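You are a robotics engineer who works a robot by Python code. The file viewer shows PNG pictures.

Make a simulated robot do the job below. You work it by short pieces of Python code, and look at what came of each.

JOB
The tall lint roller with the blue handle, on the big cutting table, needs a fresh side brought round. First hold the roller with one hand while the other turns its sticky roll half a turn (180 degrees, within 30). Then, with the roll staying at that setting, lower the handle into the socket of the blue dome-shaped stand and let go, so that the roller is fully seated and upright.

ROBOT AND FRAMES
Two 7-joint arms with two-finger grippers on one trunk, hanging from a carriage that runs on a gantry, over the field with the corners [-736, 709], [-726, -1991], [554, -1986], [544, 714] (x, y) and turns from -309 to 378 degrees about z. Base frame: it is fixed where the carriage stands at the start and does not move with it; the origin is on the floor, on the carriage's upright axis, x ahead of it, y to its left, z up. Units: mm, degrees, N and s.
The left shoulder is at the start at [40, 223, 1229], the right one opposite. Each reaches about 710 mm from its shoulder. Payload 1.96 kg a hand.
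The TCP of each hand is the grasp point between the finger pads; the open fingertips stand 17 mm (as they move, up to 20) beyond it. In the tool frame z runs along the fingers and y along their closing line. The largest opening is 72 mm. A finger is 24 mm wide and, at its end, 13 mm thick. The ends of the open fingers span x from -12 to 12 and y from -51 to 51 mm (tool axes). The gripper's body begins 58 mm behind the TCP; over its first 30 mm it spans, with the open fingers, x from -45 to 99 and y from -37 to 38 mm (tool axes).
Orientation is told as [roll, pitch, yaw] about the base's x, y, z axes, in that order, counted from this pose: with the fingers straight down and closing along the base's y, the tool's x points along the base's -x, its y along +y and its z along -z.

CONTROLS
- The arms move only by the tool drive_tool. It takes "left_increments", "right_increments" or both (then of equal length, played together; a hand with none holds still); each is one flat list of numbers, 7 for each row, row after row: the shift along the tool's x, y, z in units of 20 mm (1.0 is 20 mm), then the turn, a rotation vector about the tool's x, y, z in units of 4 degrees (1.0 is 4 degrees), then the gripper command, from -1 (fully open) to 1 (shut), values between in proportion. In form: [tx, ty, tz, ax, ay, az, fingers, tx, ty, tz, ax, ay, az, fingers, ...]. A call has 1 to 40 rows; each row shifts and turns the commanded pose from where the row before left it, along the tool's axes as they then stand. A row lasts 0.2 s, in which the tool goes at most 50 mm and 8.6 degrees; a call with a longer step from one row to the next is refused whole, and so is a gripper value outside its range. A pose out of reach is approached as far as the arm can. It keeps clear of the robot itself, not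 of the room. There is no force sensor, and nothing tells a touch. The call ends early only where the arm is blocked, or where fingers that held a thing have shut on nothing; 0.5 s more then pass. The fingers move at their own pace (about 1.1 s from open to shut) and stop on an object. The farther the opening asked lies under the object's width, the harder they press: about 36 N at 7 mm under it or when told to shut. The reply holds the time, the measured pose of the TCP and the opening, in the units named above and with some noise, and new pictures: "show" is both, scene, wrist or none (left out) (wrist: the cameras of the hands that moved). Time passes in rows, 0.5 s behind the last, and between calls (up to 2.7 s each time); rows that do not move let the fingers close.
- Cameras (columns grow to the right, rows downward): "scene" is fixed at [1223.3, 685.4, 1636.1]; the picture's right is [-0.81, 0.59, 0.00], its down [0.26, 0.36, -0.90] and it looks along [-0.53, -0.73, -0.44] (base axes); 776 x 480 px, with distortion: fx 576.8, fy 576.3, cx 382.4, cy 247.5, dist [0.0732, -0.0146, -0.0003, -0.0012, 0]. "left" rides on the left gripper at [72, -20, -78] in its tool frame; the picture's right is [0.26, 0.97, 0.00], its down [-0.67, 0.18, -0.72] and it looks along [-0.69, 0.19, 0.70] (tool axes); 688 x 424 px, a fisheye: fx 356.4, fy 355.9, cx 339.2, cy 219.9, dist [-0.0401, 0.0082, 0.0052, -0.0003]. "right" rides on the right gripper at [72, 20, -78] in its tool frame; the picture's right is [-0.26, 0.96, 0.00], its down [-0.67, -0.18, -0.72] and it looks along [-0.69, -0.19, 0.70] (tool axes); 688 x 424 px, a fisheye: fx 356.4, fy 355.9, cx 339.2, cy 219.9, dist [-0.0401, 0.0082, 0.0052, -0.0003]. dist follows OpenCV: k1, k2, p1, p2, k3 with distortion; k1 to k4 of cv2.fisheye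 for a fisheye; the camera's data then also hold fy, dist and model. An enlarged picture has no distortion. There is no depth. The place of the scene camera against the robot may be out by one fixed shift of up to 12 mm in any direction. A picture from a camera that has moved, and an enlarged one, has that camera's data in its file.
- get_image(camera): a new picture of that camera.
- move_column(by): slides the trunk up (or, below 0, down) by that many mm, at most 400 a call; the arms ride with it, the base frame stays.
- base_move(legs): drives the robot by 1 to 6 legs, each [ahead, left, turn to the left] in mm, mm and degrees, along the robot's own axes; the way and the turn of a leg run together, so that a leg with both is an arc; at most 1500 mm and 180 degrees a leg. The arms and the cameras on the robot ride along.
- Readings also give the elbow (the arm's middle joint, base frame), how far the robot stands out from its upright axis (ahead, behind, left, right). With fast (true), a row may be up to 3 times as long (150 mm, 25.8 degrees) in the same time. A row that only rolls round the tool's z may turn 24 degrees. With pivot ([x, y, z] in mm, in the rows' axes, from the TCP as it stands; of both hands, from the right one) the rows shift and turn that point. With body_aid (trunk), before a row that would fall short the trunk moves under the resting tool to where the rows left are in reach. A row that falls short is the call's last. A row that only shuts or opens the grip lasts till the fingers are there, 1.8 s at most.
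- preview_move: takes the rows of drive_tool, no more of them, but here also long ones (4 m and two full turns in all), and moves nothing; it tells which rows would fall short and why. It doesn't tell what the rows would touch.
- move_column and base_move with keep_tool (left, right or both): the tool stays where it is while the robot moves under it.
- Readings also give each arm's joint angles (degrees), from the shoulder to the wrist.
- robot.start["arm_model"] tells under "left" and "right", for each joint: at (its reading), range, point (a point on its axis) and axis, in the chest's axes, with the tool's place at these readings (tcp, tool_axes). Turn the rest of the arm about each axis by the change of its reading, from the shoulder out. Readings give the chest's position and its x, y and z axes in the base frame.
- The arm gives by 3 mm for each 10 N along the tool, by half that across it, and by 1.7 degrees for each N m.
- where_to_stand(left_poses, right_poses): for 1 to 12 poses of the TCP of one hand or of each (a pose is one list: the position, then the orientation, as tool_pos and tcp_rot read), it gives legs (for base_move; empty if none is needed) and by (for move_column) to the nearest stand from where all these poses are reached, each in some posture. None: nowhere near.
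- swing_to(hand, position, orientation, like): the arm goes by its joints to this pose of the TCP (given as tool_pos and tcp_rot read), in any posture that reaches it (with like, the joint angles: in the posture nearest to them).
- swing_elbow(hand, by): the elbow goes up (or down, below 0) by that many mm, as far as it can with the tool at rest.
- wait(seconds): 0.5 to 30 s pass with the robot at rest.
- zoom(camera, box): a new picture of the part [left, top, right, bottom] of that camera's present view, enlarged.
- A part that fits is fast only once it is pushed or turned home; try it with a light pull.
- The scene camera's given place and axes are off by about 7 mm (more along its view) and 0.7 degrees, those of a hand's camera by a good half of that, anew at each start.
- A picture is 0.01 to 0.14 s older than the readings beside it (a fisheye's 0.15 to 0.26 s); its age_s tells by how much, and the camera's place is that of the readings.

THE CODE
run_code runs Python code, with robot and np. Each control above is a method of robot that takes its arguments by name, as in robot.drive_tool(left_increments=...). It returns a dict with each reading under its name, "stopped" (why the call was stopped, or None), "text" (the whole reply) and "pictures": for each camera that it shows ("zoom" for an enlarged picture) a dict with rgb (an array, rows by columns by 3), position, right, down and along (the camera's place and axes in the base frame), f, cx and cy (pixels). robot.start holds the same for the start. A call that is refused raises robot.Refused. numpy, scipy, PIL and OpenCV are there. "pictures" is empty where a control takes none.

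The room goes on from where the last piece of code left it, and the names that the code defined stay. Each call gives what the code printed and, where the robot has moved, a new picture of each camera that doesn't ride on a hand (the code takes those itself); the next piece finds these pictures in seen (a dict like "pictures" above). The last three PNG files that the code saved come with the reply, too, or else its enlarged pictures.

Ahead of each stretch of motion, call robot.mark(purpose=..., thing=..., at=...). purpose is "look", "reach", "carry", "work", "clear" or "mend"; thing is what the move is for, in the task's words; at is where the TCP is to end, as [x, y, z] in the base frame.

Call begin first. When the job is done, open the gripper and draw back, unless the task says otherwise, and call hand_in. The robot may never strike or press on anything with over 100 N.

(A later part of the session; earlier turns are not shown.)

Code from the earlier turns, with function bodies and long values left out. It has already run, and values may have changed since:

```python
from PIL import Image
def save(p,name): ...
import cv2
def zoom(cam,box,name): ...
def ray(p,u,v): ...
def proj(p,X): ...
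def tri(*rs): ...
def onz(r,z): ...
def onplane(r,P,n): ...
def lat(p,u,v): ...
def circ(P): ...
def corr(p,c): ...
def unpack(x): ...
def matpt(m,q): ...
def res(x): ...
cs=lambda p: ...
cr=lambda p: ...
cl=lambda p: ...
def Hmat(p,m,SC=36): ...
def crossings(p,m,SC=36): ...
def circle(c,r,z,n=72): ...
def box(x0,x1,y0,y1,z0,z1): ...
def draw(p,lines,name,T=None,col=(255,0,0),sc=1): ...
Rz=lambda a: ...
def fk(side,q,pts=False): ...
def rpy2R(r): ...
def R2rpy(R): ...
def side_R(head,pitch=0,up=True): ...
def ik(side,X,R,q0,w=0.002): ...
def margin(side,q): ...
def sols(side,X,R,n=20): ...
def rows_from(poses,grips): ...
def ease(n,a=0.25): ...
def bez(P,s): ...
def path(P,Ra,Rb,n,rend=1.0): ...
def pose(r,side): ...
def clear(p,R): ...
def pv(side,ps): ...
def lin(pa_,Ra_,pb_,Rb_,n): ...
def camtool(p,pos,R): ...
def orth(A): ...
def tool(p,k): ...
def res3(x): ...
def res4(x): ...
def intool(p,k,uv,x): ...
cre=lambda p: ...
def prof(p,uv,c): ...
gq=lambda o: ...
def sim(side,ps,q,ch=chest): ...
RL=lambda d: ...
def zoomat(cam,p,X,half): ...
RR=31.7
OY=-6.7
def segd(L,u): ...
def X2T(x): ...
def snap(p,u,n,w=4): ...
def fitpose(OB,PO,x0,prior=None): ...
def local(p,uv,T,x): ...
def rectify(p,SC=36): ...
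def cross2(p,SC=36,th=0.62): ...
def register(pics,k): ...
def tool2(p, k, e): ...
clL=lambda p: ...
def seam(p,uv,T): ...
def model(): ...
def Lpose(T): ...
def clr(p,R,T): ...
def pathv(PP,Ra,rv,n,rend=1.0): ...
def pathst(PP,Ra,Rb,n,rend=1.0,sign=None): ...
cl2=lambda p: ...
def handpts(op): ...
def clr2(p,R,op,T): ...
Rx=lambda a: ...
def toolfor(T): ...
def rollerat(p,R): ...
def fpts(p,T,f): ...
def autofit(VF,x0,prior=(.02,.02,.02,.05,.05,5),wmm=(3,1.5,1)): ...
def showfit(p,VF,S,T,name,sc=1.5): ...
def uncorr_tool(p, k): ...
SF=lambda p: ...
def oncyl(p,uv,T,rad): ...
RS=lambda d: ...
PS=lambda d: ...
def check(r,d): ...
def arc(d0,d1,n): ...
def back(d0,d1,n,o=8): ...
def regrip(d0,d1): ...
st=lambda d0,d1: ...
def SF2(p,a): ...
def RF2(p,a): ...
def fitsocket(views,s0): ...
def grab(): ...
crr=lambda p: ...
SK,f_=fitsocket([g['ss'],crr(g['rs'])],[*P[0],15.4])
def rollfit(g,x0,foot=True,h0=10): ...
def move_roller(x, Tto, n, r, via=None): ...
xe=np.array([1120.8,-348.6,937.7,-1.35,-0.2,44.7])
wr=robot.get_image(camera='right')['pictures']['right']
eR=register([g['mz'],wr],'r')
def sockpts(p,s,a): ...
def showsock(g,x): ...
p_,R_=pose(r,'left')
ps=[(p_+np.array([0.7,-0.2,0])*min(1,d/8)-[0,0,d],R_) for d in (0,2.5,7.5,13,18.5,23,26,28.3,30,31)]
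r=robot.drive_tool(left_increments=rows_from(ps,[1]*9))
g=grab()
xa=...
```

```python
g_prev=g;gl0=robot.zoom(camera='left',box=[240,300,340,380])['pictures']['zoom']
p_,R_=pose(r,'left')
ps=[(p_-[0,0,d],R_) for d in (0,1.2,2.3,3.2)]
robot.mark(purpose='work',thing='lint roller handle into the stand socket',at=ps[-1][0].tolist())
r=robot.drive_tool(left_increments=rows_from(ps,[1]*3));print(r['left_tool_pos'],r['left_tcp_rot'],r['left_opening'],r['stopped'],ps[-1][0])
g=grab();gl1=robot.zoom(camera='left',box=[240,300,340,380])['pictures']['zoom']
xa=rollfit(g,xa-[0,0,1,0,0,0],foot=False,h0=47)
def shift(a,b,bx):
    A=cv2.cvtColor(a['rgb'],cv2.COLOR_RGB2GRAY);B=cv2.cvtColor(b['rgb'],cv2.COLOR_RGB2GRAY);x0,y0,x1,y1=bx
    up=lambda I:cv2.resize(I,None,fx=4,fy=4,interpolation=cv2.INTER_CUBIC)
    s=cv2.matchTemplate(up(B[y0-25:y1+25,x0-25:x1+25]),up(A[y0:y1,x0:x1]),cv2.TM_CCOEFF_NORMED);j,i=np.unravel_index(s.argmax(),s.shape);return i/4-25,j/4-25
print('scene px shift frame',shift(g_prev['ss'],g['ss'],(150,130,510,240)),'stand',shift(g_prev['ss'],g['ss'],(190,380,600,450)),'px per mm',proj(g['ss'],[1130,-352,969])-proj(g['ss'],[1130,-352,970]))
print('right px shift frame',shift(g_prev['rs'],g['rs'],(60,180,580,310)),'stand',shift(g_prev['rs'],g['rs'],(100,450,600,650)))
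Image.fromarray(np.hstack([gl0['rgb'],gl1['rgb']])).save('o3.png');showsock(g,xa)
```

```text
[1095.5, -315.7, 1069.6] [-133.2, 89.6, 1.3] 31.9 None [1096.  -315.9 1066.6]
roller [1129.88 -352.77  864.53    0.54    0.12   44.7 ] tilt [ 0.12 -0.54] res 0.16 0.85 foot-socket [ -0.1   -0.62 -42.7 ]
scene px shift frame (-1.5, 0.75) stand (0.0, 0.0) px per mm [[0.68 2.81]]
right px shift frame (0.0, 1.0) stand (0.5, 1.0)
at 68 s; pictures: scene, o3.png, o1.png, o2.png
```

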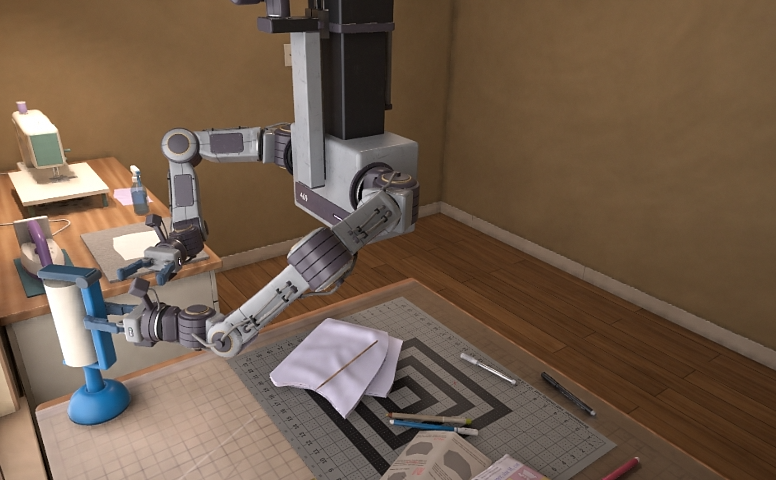

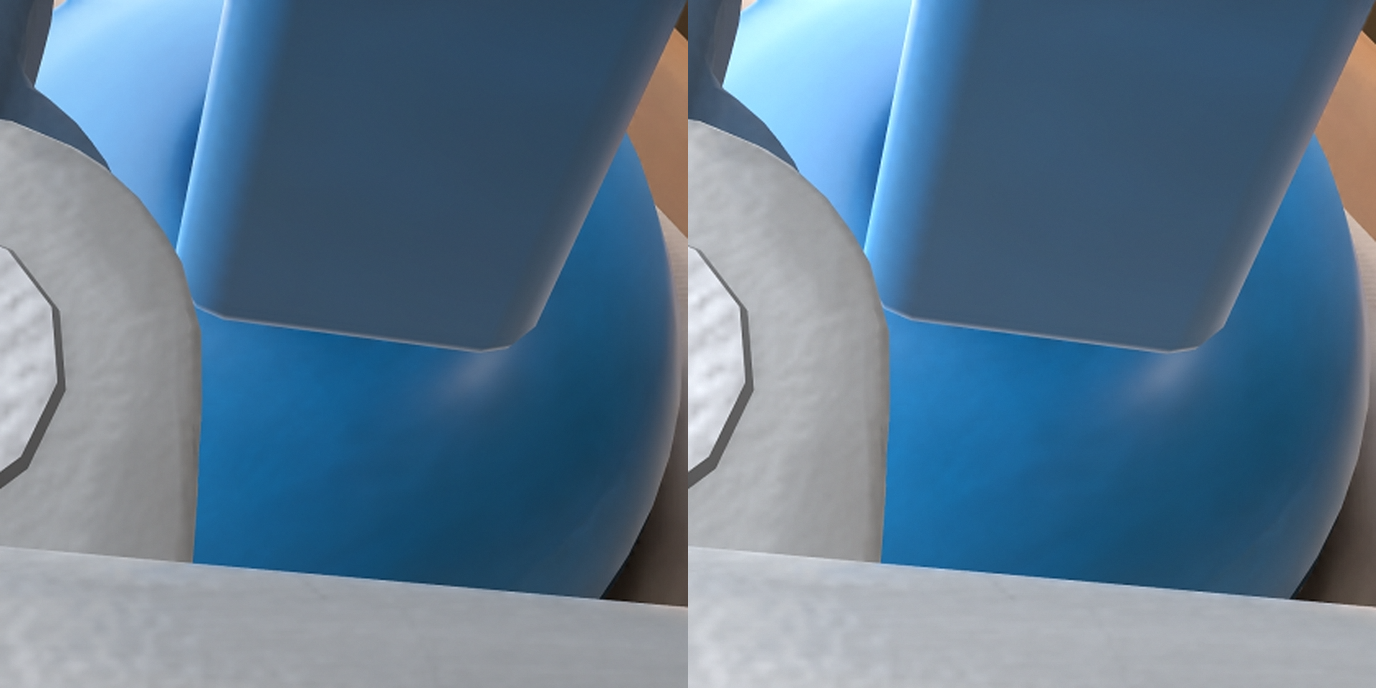

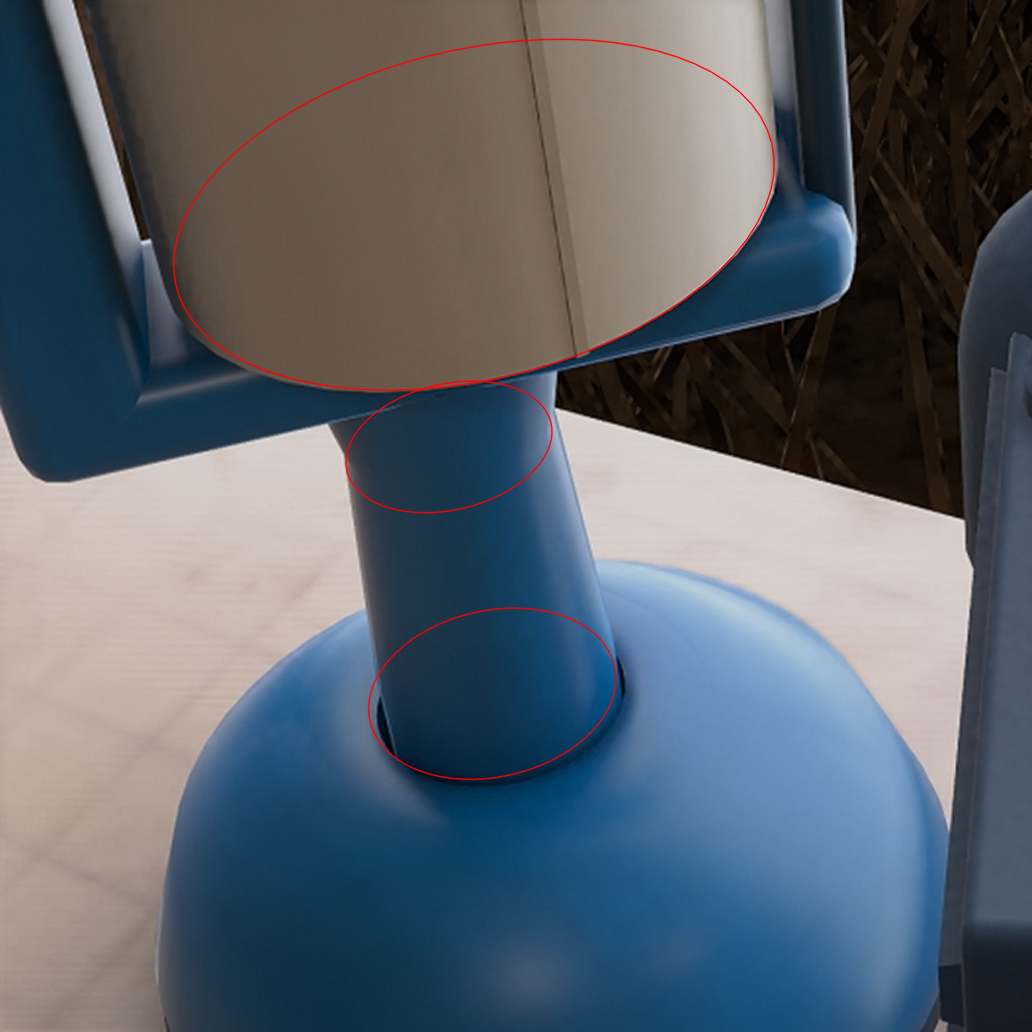

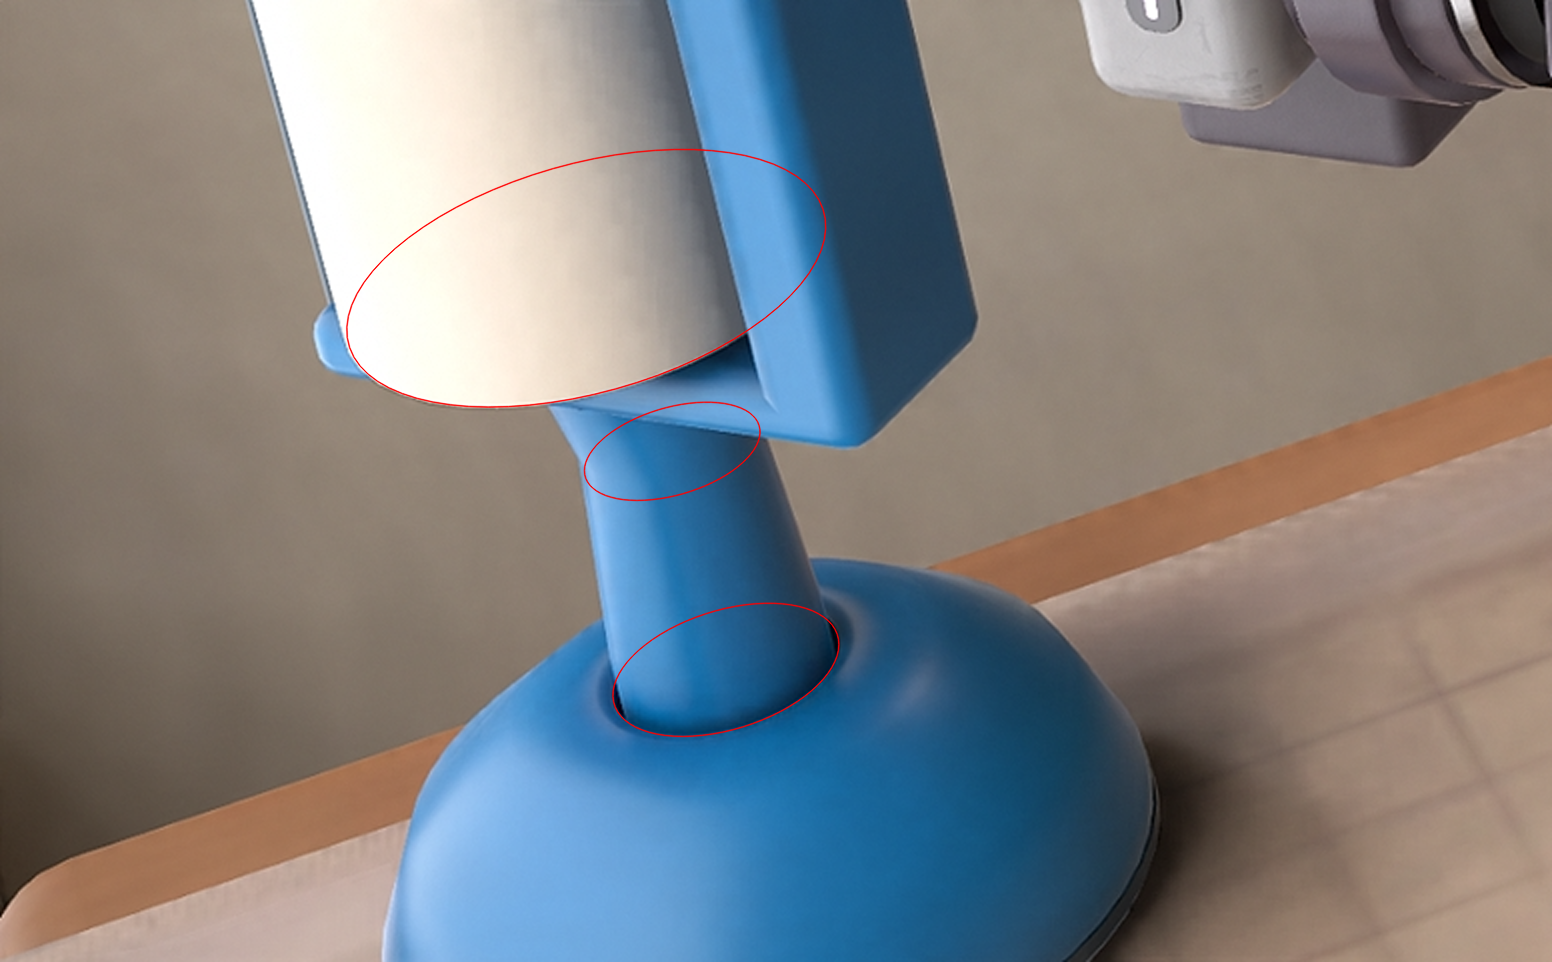

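```python
p_,R_=pose(r,'left');p1=p_+[0,0,2]
ps=[(p_,R_),(p1,R_)]+path([p1,p1-R_[:,2]*70,p1-R_[:,2]*120+[0,0,25]],R_,R_,9)
print(pv('left',ps))
robot.mark(purpose='clear',thing='lint roller',at=ps[-1][0].tolist())
r=robot.drive_tool(left_increments=rows_from(ps,[gq(40),gq(46)]+[-1]*9));print(r['text'],r['stopped'])
g_prev=g;g=grab();wr=robot.get_image(camera='right')['pictures']['right'];eR=register([g['mz'],wr],'r')
xa=rollfit(g,xa,foot=False,h0=47)
print('scene px shift frame',shift(g_prev['ss'],g['ss'],(150,130,510,240)),'stand',shift(g_prev['ss'],g['ss'],(190,380,600,450)))
save(g['rs'],'o1.png');draw(g['sr'],[],'o2.png',sc=1.5)
fin=robot.zoom(camera='scene',box=[20,245,200,440])['pictures']['zoom'];draw(cs(fin),[np.array([[*SK[:2],860],[*SK[:2],1170]])],'o2.png',sc=2)
save(robot.get_image(camera='left')['pictures']['left'],'o3.png')
```

```text
every row is in reach
clock: 71.1
left_tool_pos: [1011.0, -230.4, 1091.2]
left_tcp_rot: [-71.3, 89.9, 63.1]
left_opening: 71.8
left_joint angles: [104.5, 53.2, 30.2, 106.7, -48.6, 1.7, 85.9]
left_elbow: [739.1, 30.5, 1248.1]
right_tool_pos: [993.3, -457.4, 1058.0]
right_tcp_rot: [112.7, 89.7, -25.3]
right_opening: 72.1
right_joint angles: [95.9, 31.8, 29.3, 107.9, -62.0, 25.0, 78.5]
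right_elbow: [798.5, -741.7, 1227.8]
left joints allow a turn about the tool's z of: [270.0, -90.0]
trunk travel left (down, up): [-631.0, 209.0]
robot x, y, heading: [529.7, -390.8, -0.3]
stands out: [529.0, 94.0, 498.0, 421.0]
chest position: [528.6, -390.5, 1228.8]
chest axes: [[1.0, -0.0047, 0.0], [0.0047, 1.0, 0.0], [0.0, 0.0, 1.0]] None
reg r [73, 43] [ 0.18 -2.01  1.87  0.12 -0.18 -0.06] med 0.1815882884930744
roller [1130.   -352.24  865.22    0.2    -0.27   44.7 ] tilt [-0.27 -0.2 ] res 0.19 0.88 foot-socket [  0.02  -0.09 -42.01]
scene px shift frame (2.75, -0.5) stand (0.0, 0.0)
at 71 s; pictures: scene, o1.png, o2.png, o3.png
```

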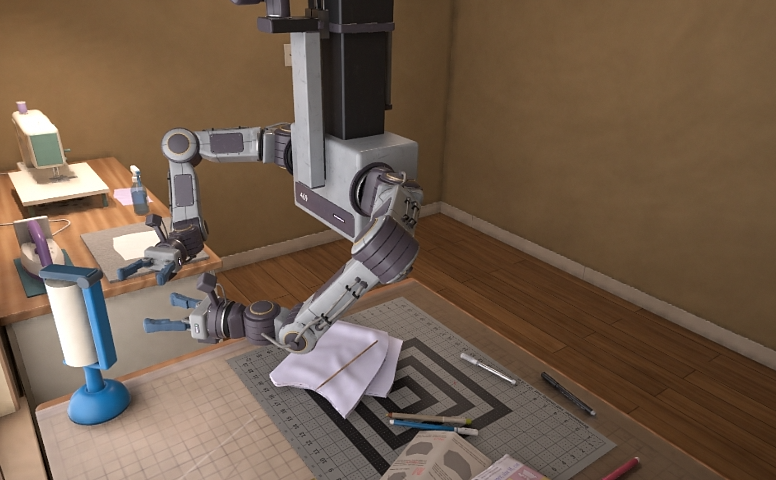

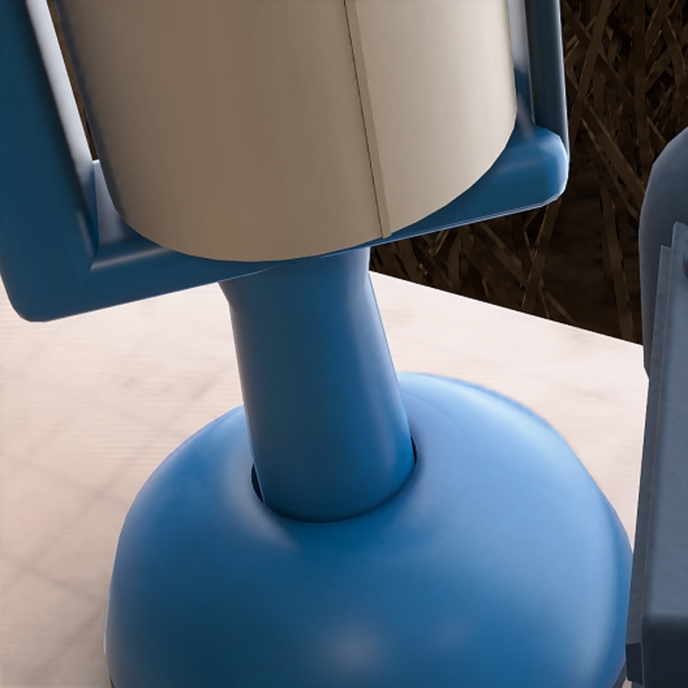

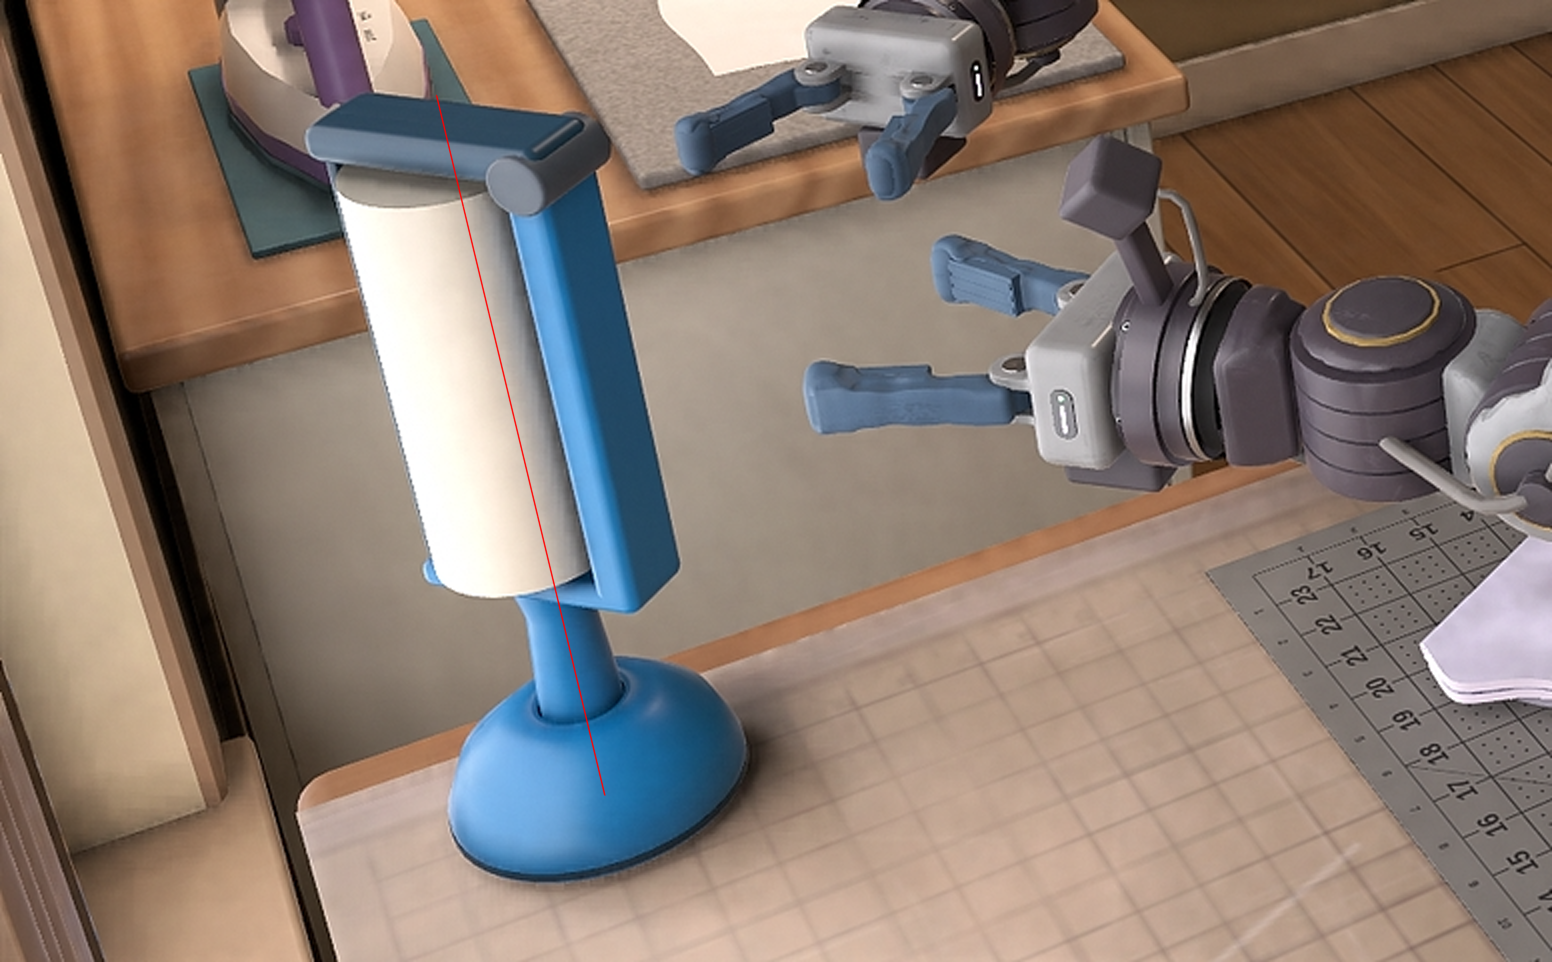

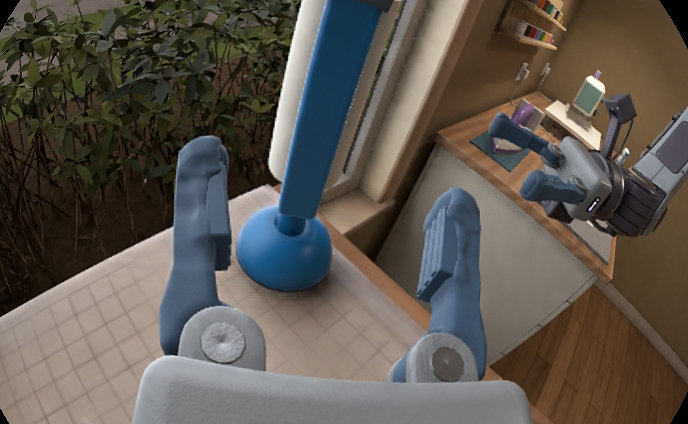

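```python
s_=[seam(crr(g['rs']),uv,X2T(xa)) for uv in ((383,237),(346,3))];print(s_,'turn',[(a%360)-17.6 for a,_ in s_])
print('hinge check',proj(cs(fin),X2T(xa)[0]@[17.6,36.5,282]+xa[:3])*2,'seen about (514,186)')
```

```text
[(-168.9, 112), (-168.8, 150)] turn [173.5, 173.6]
hinge check [[516.2  183.46]] seen about (514,186)
at 71 s; pictures: none, as the robot has not moved
```

Request:
hand_in()

```text
Handed in.
```

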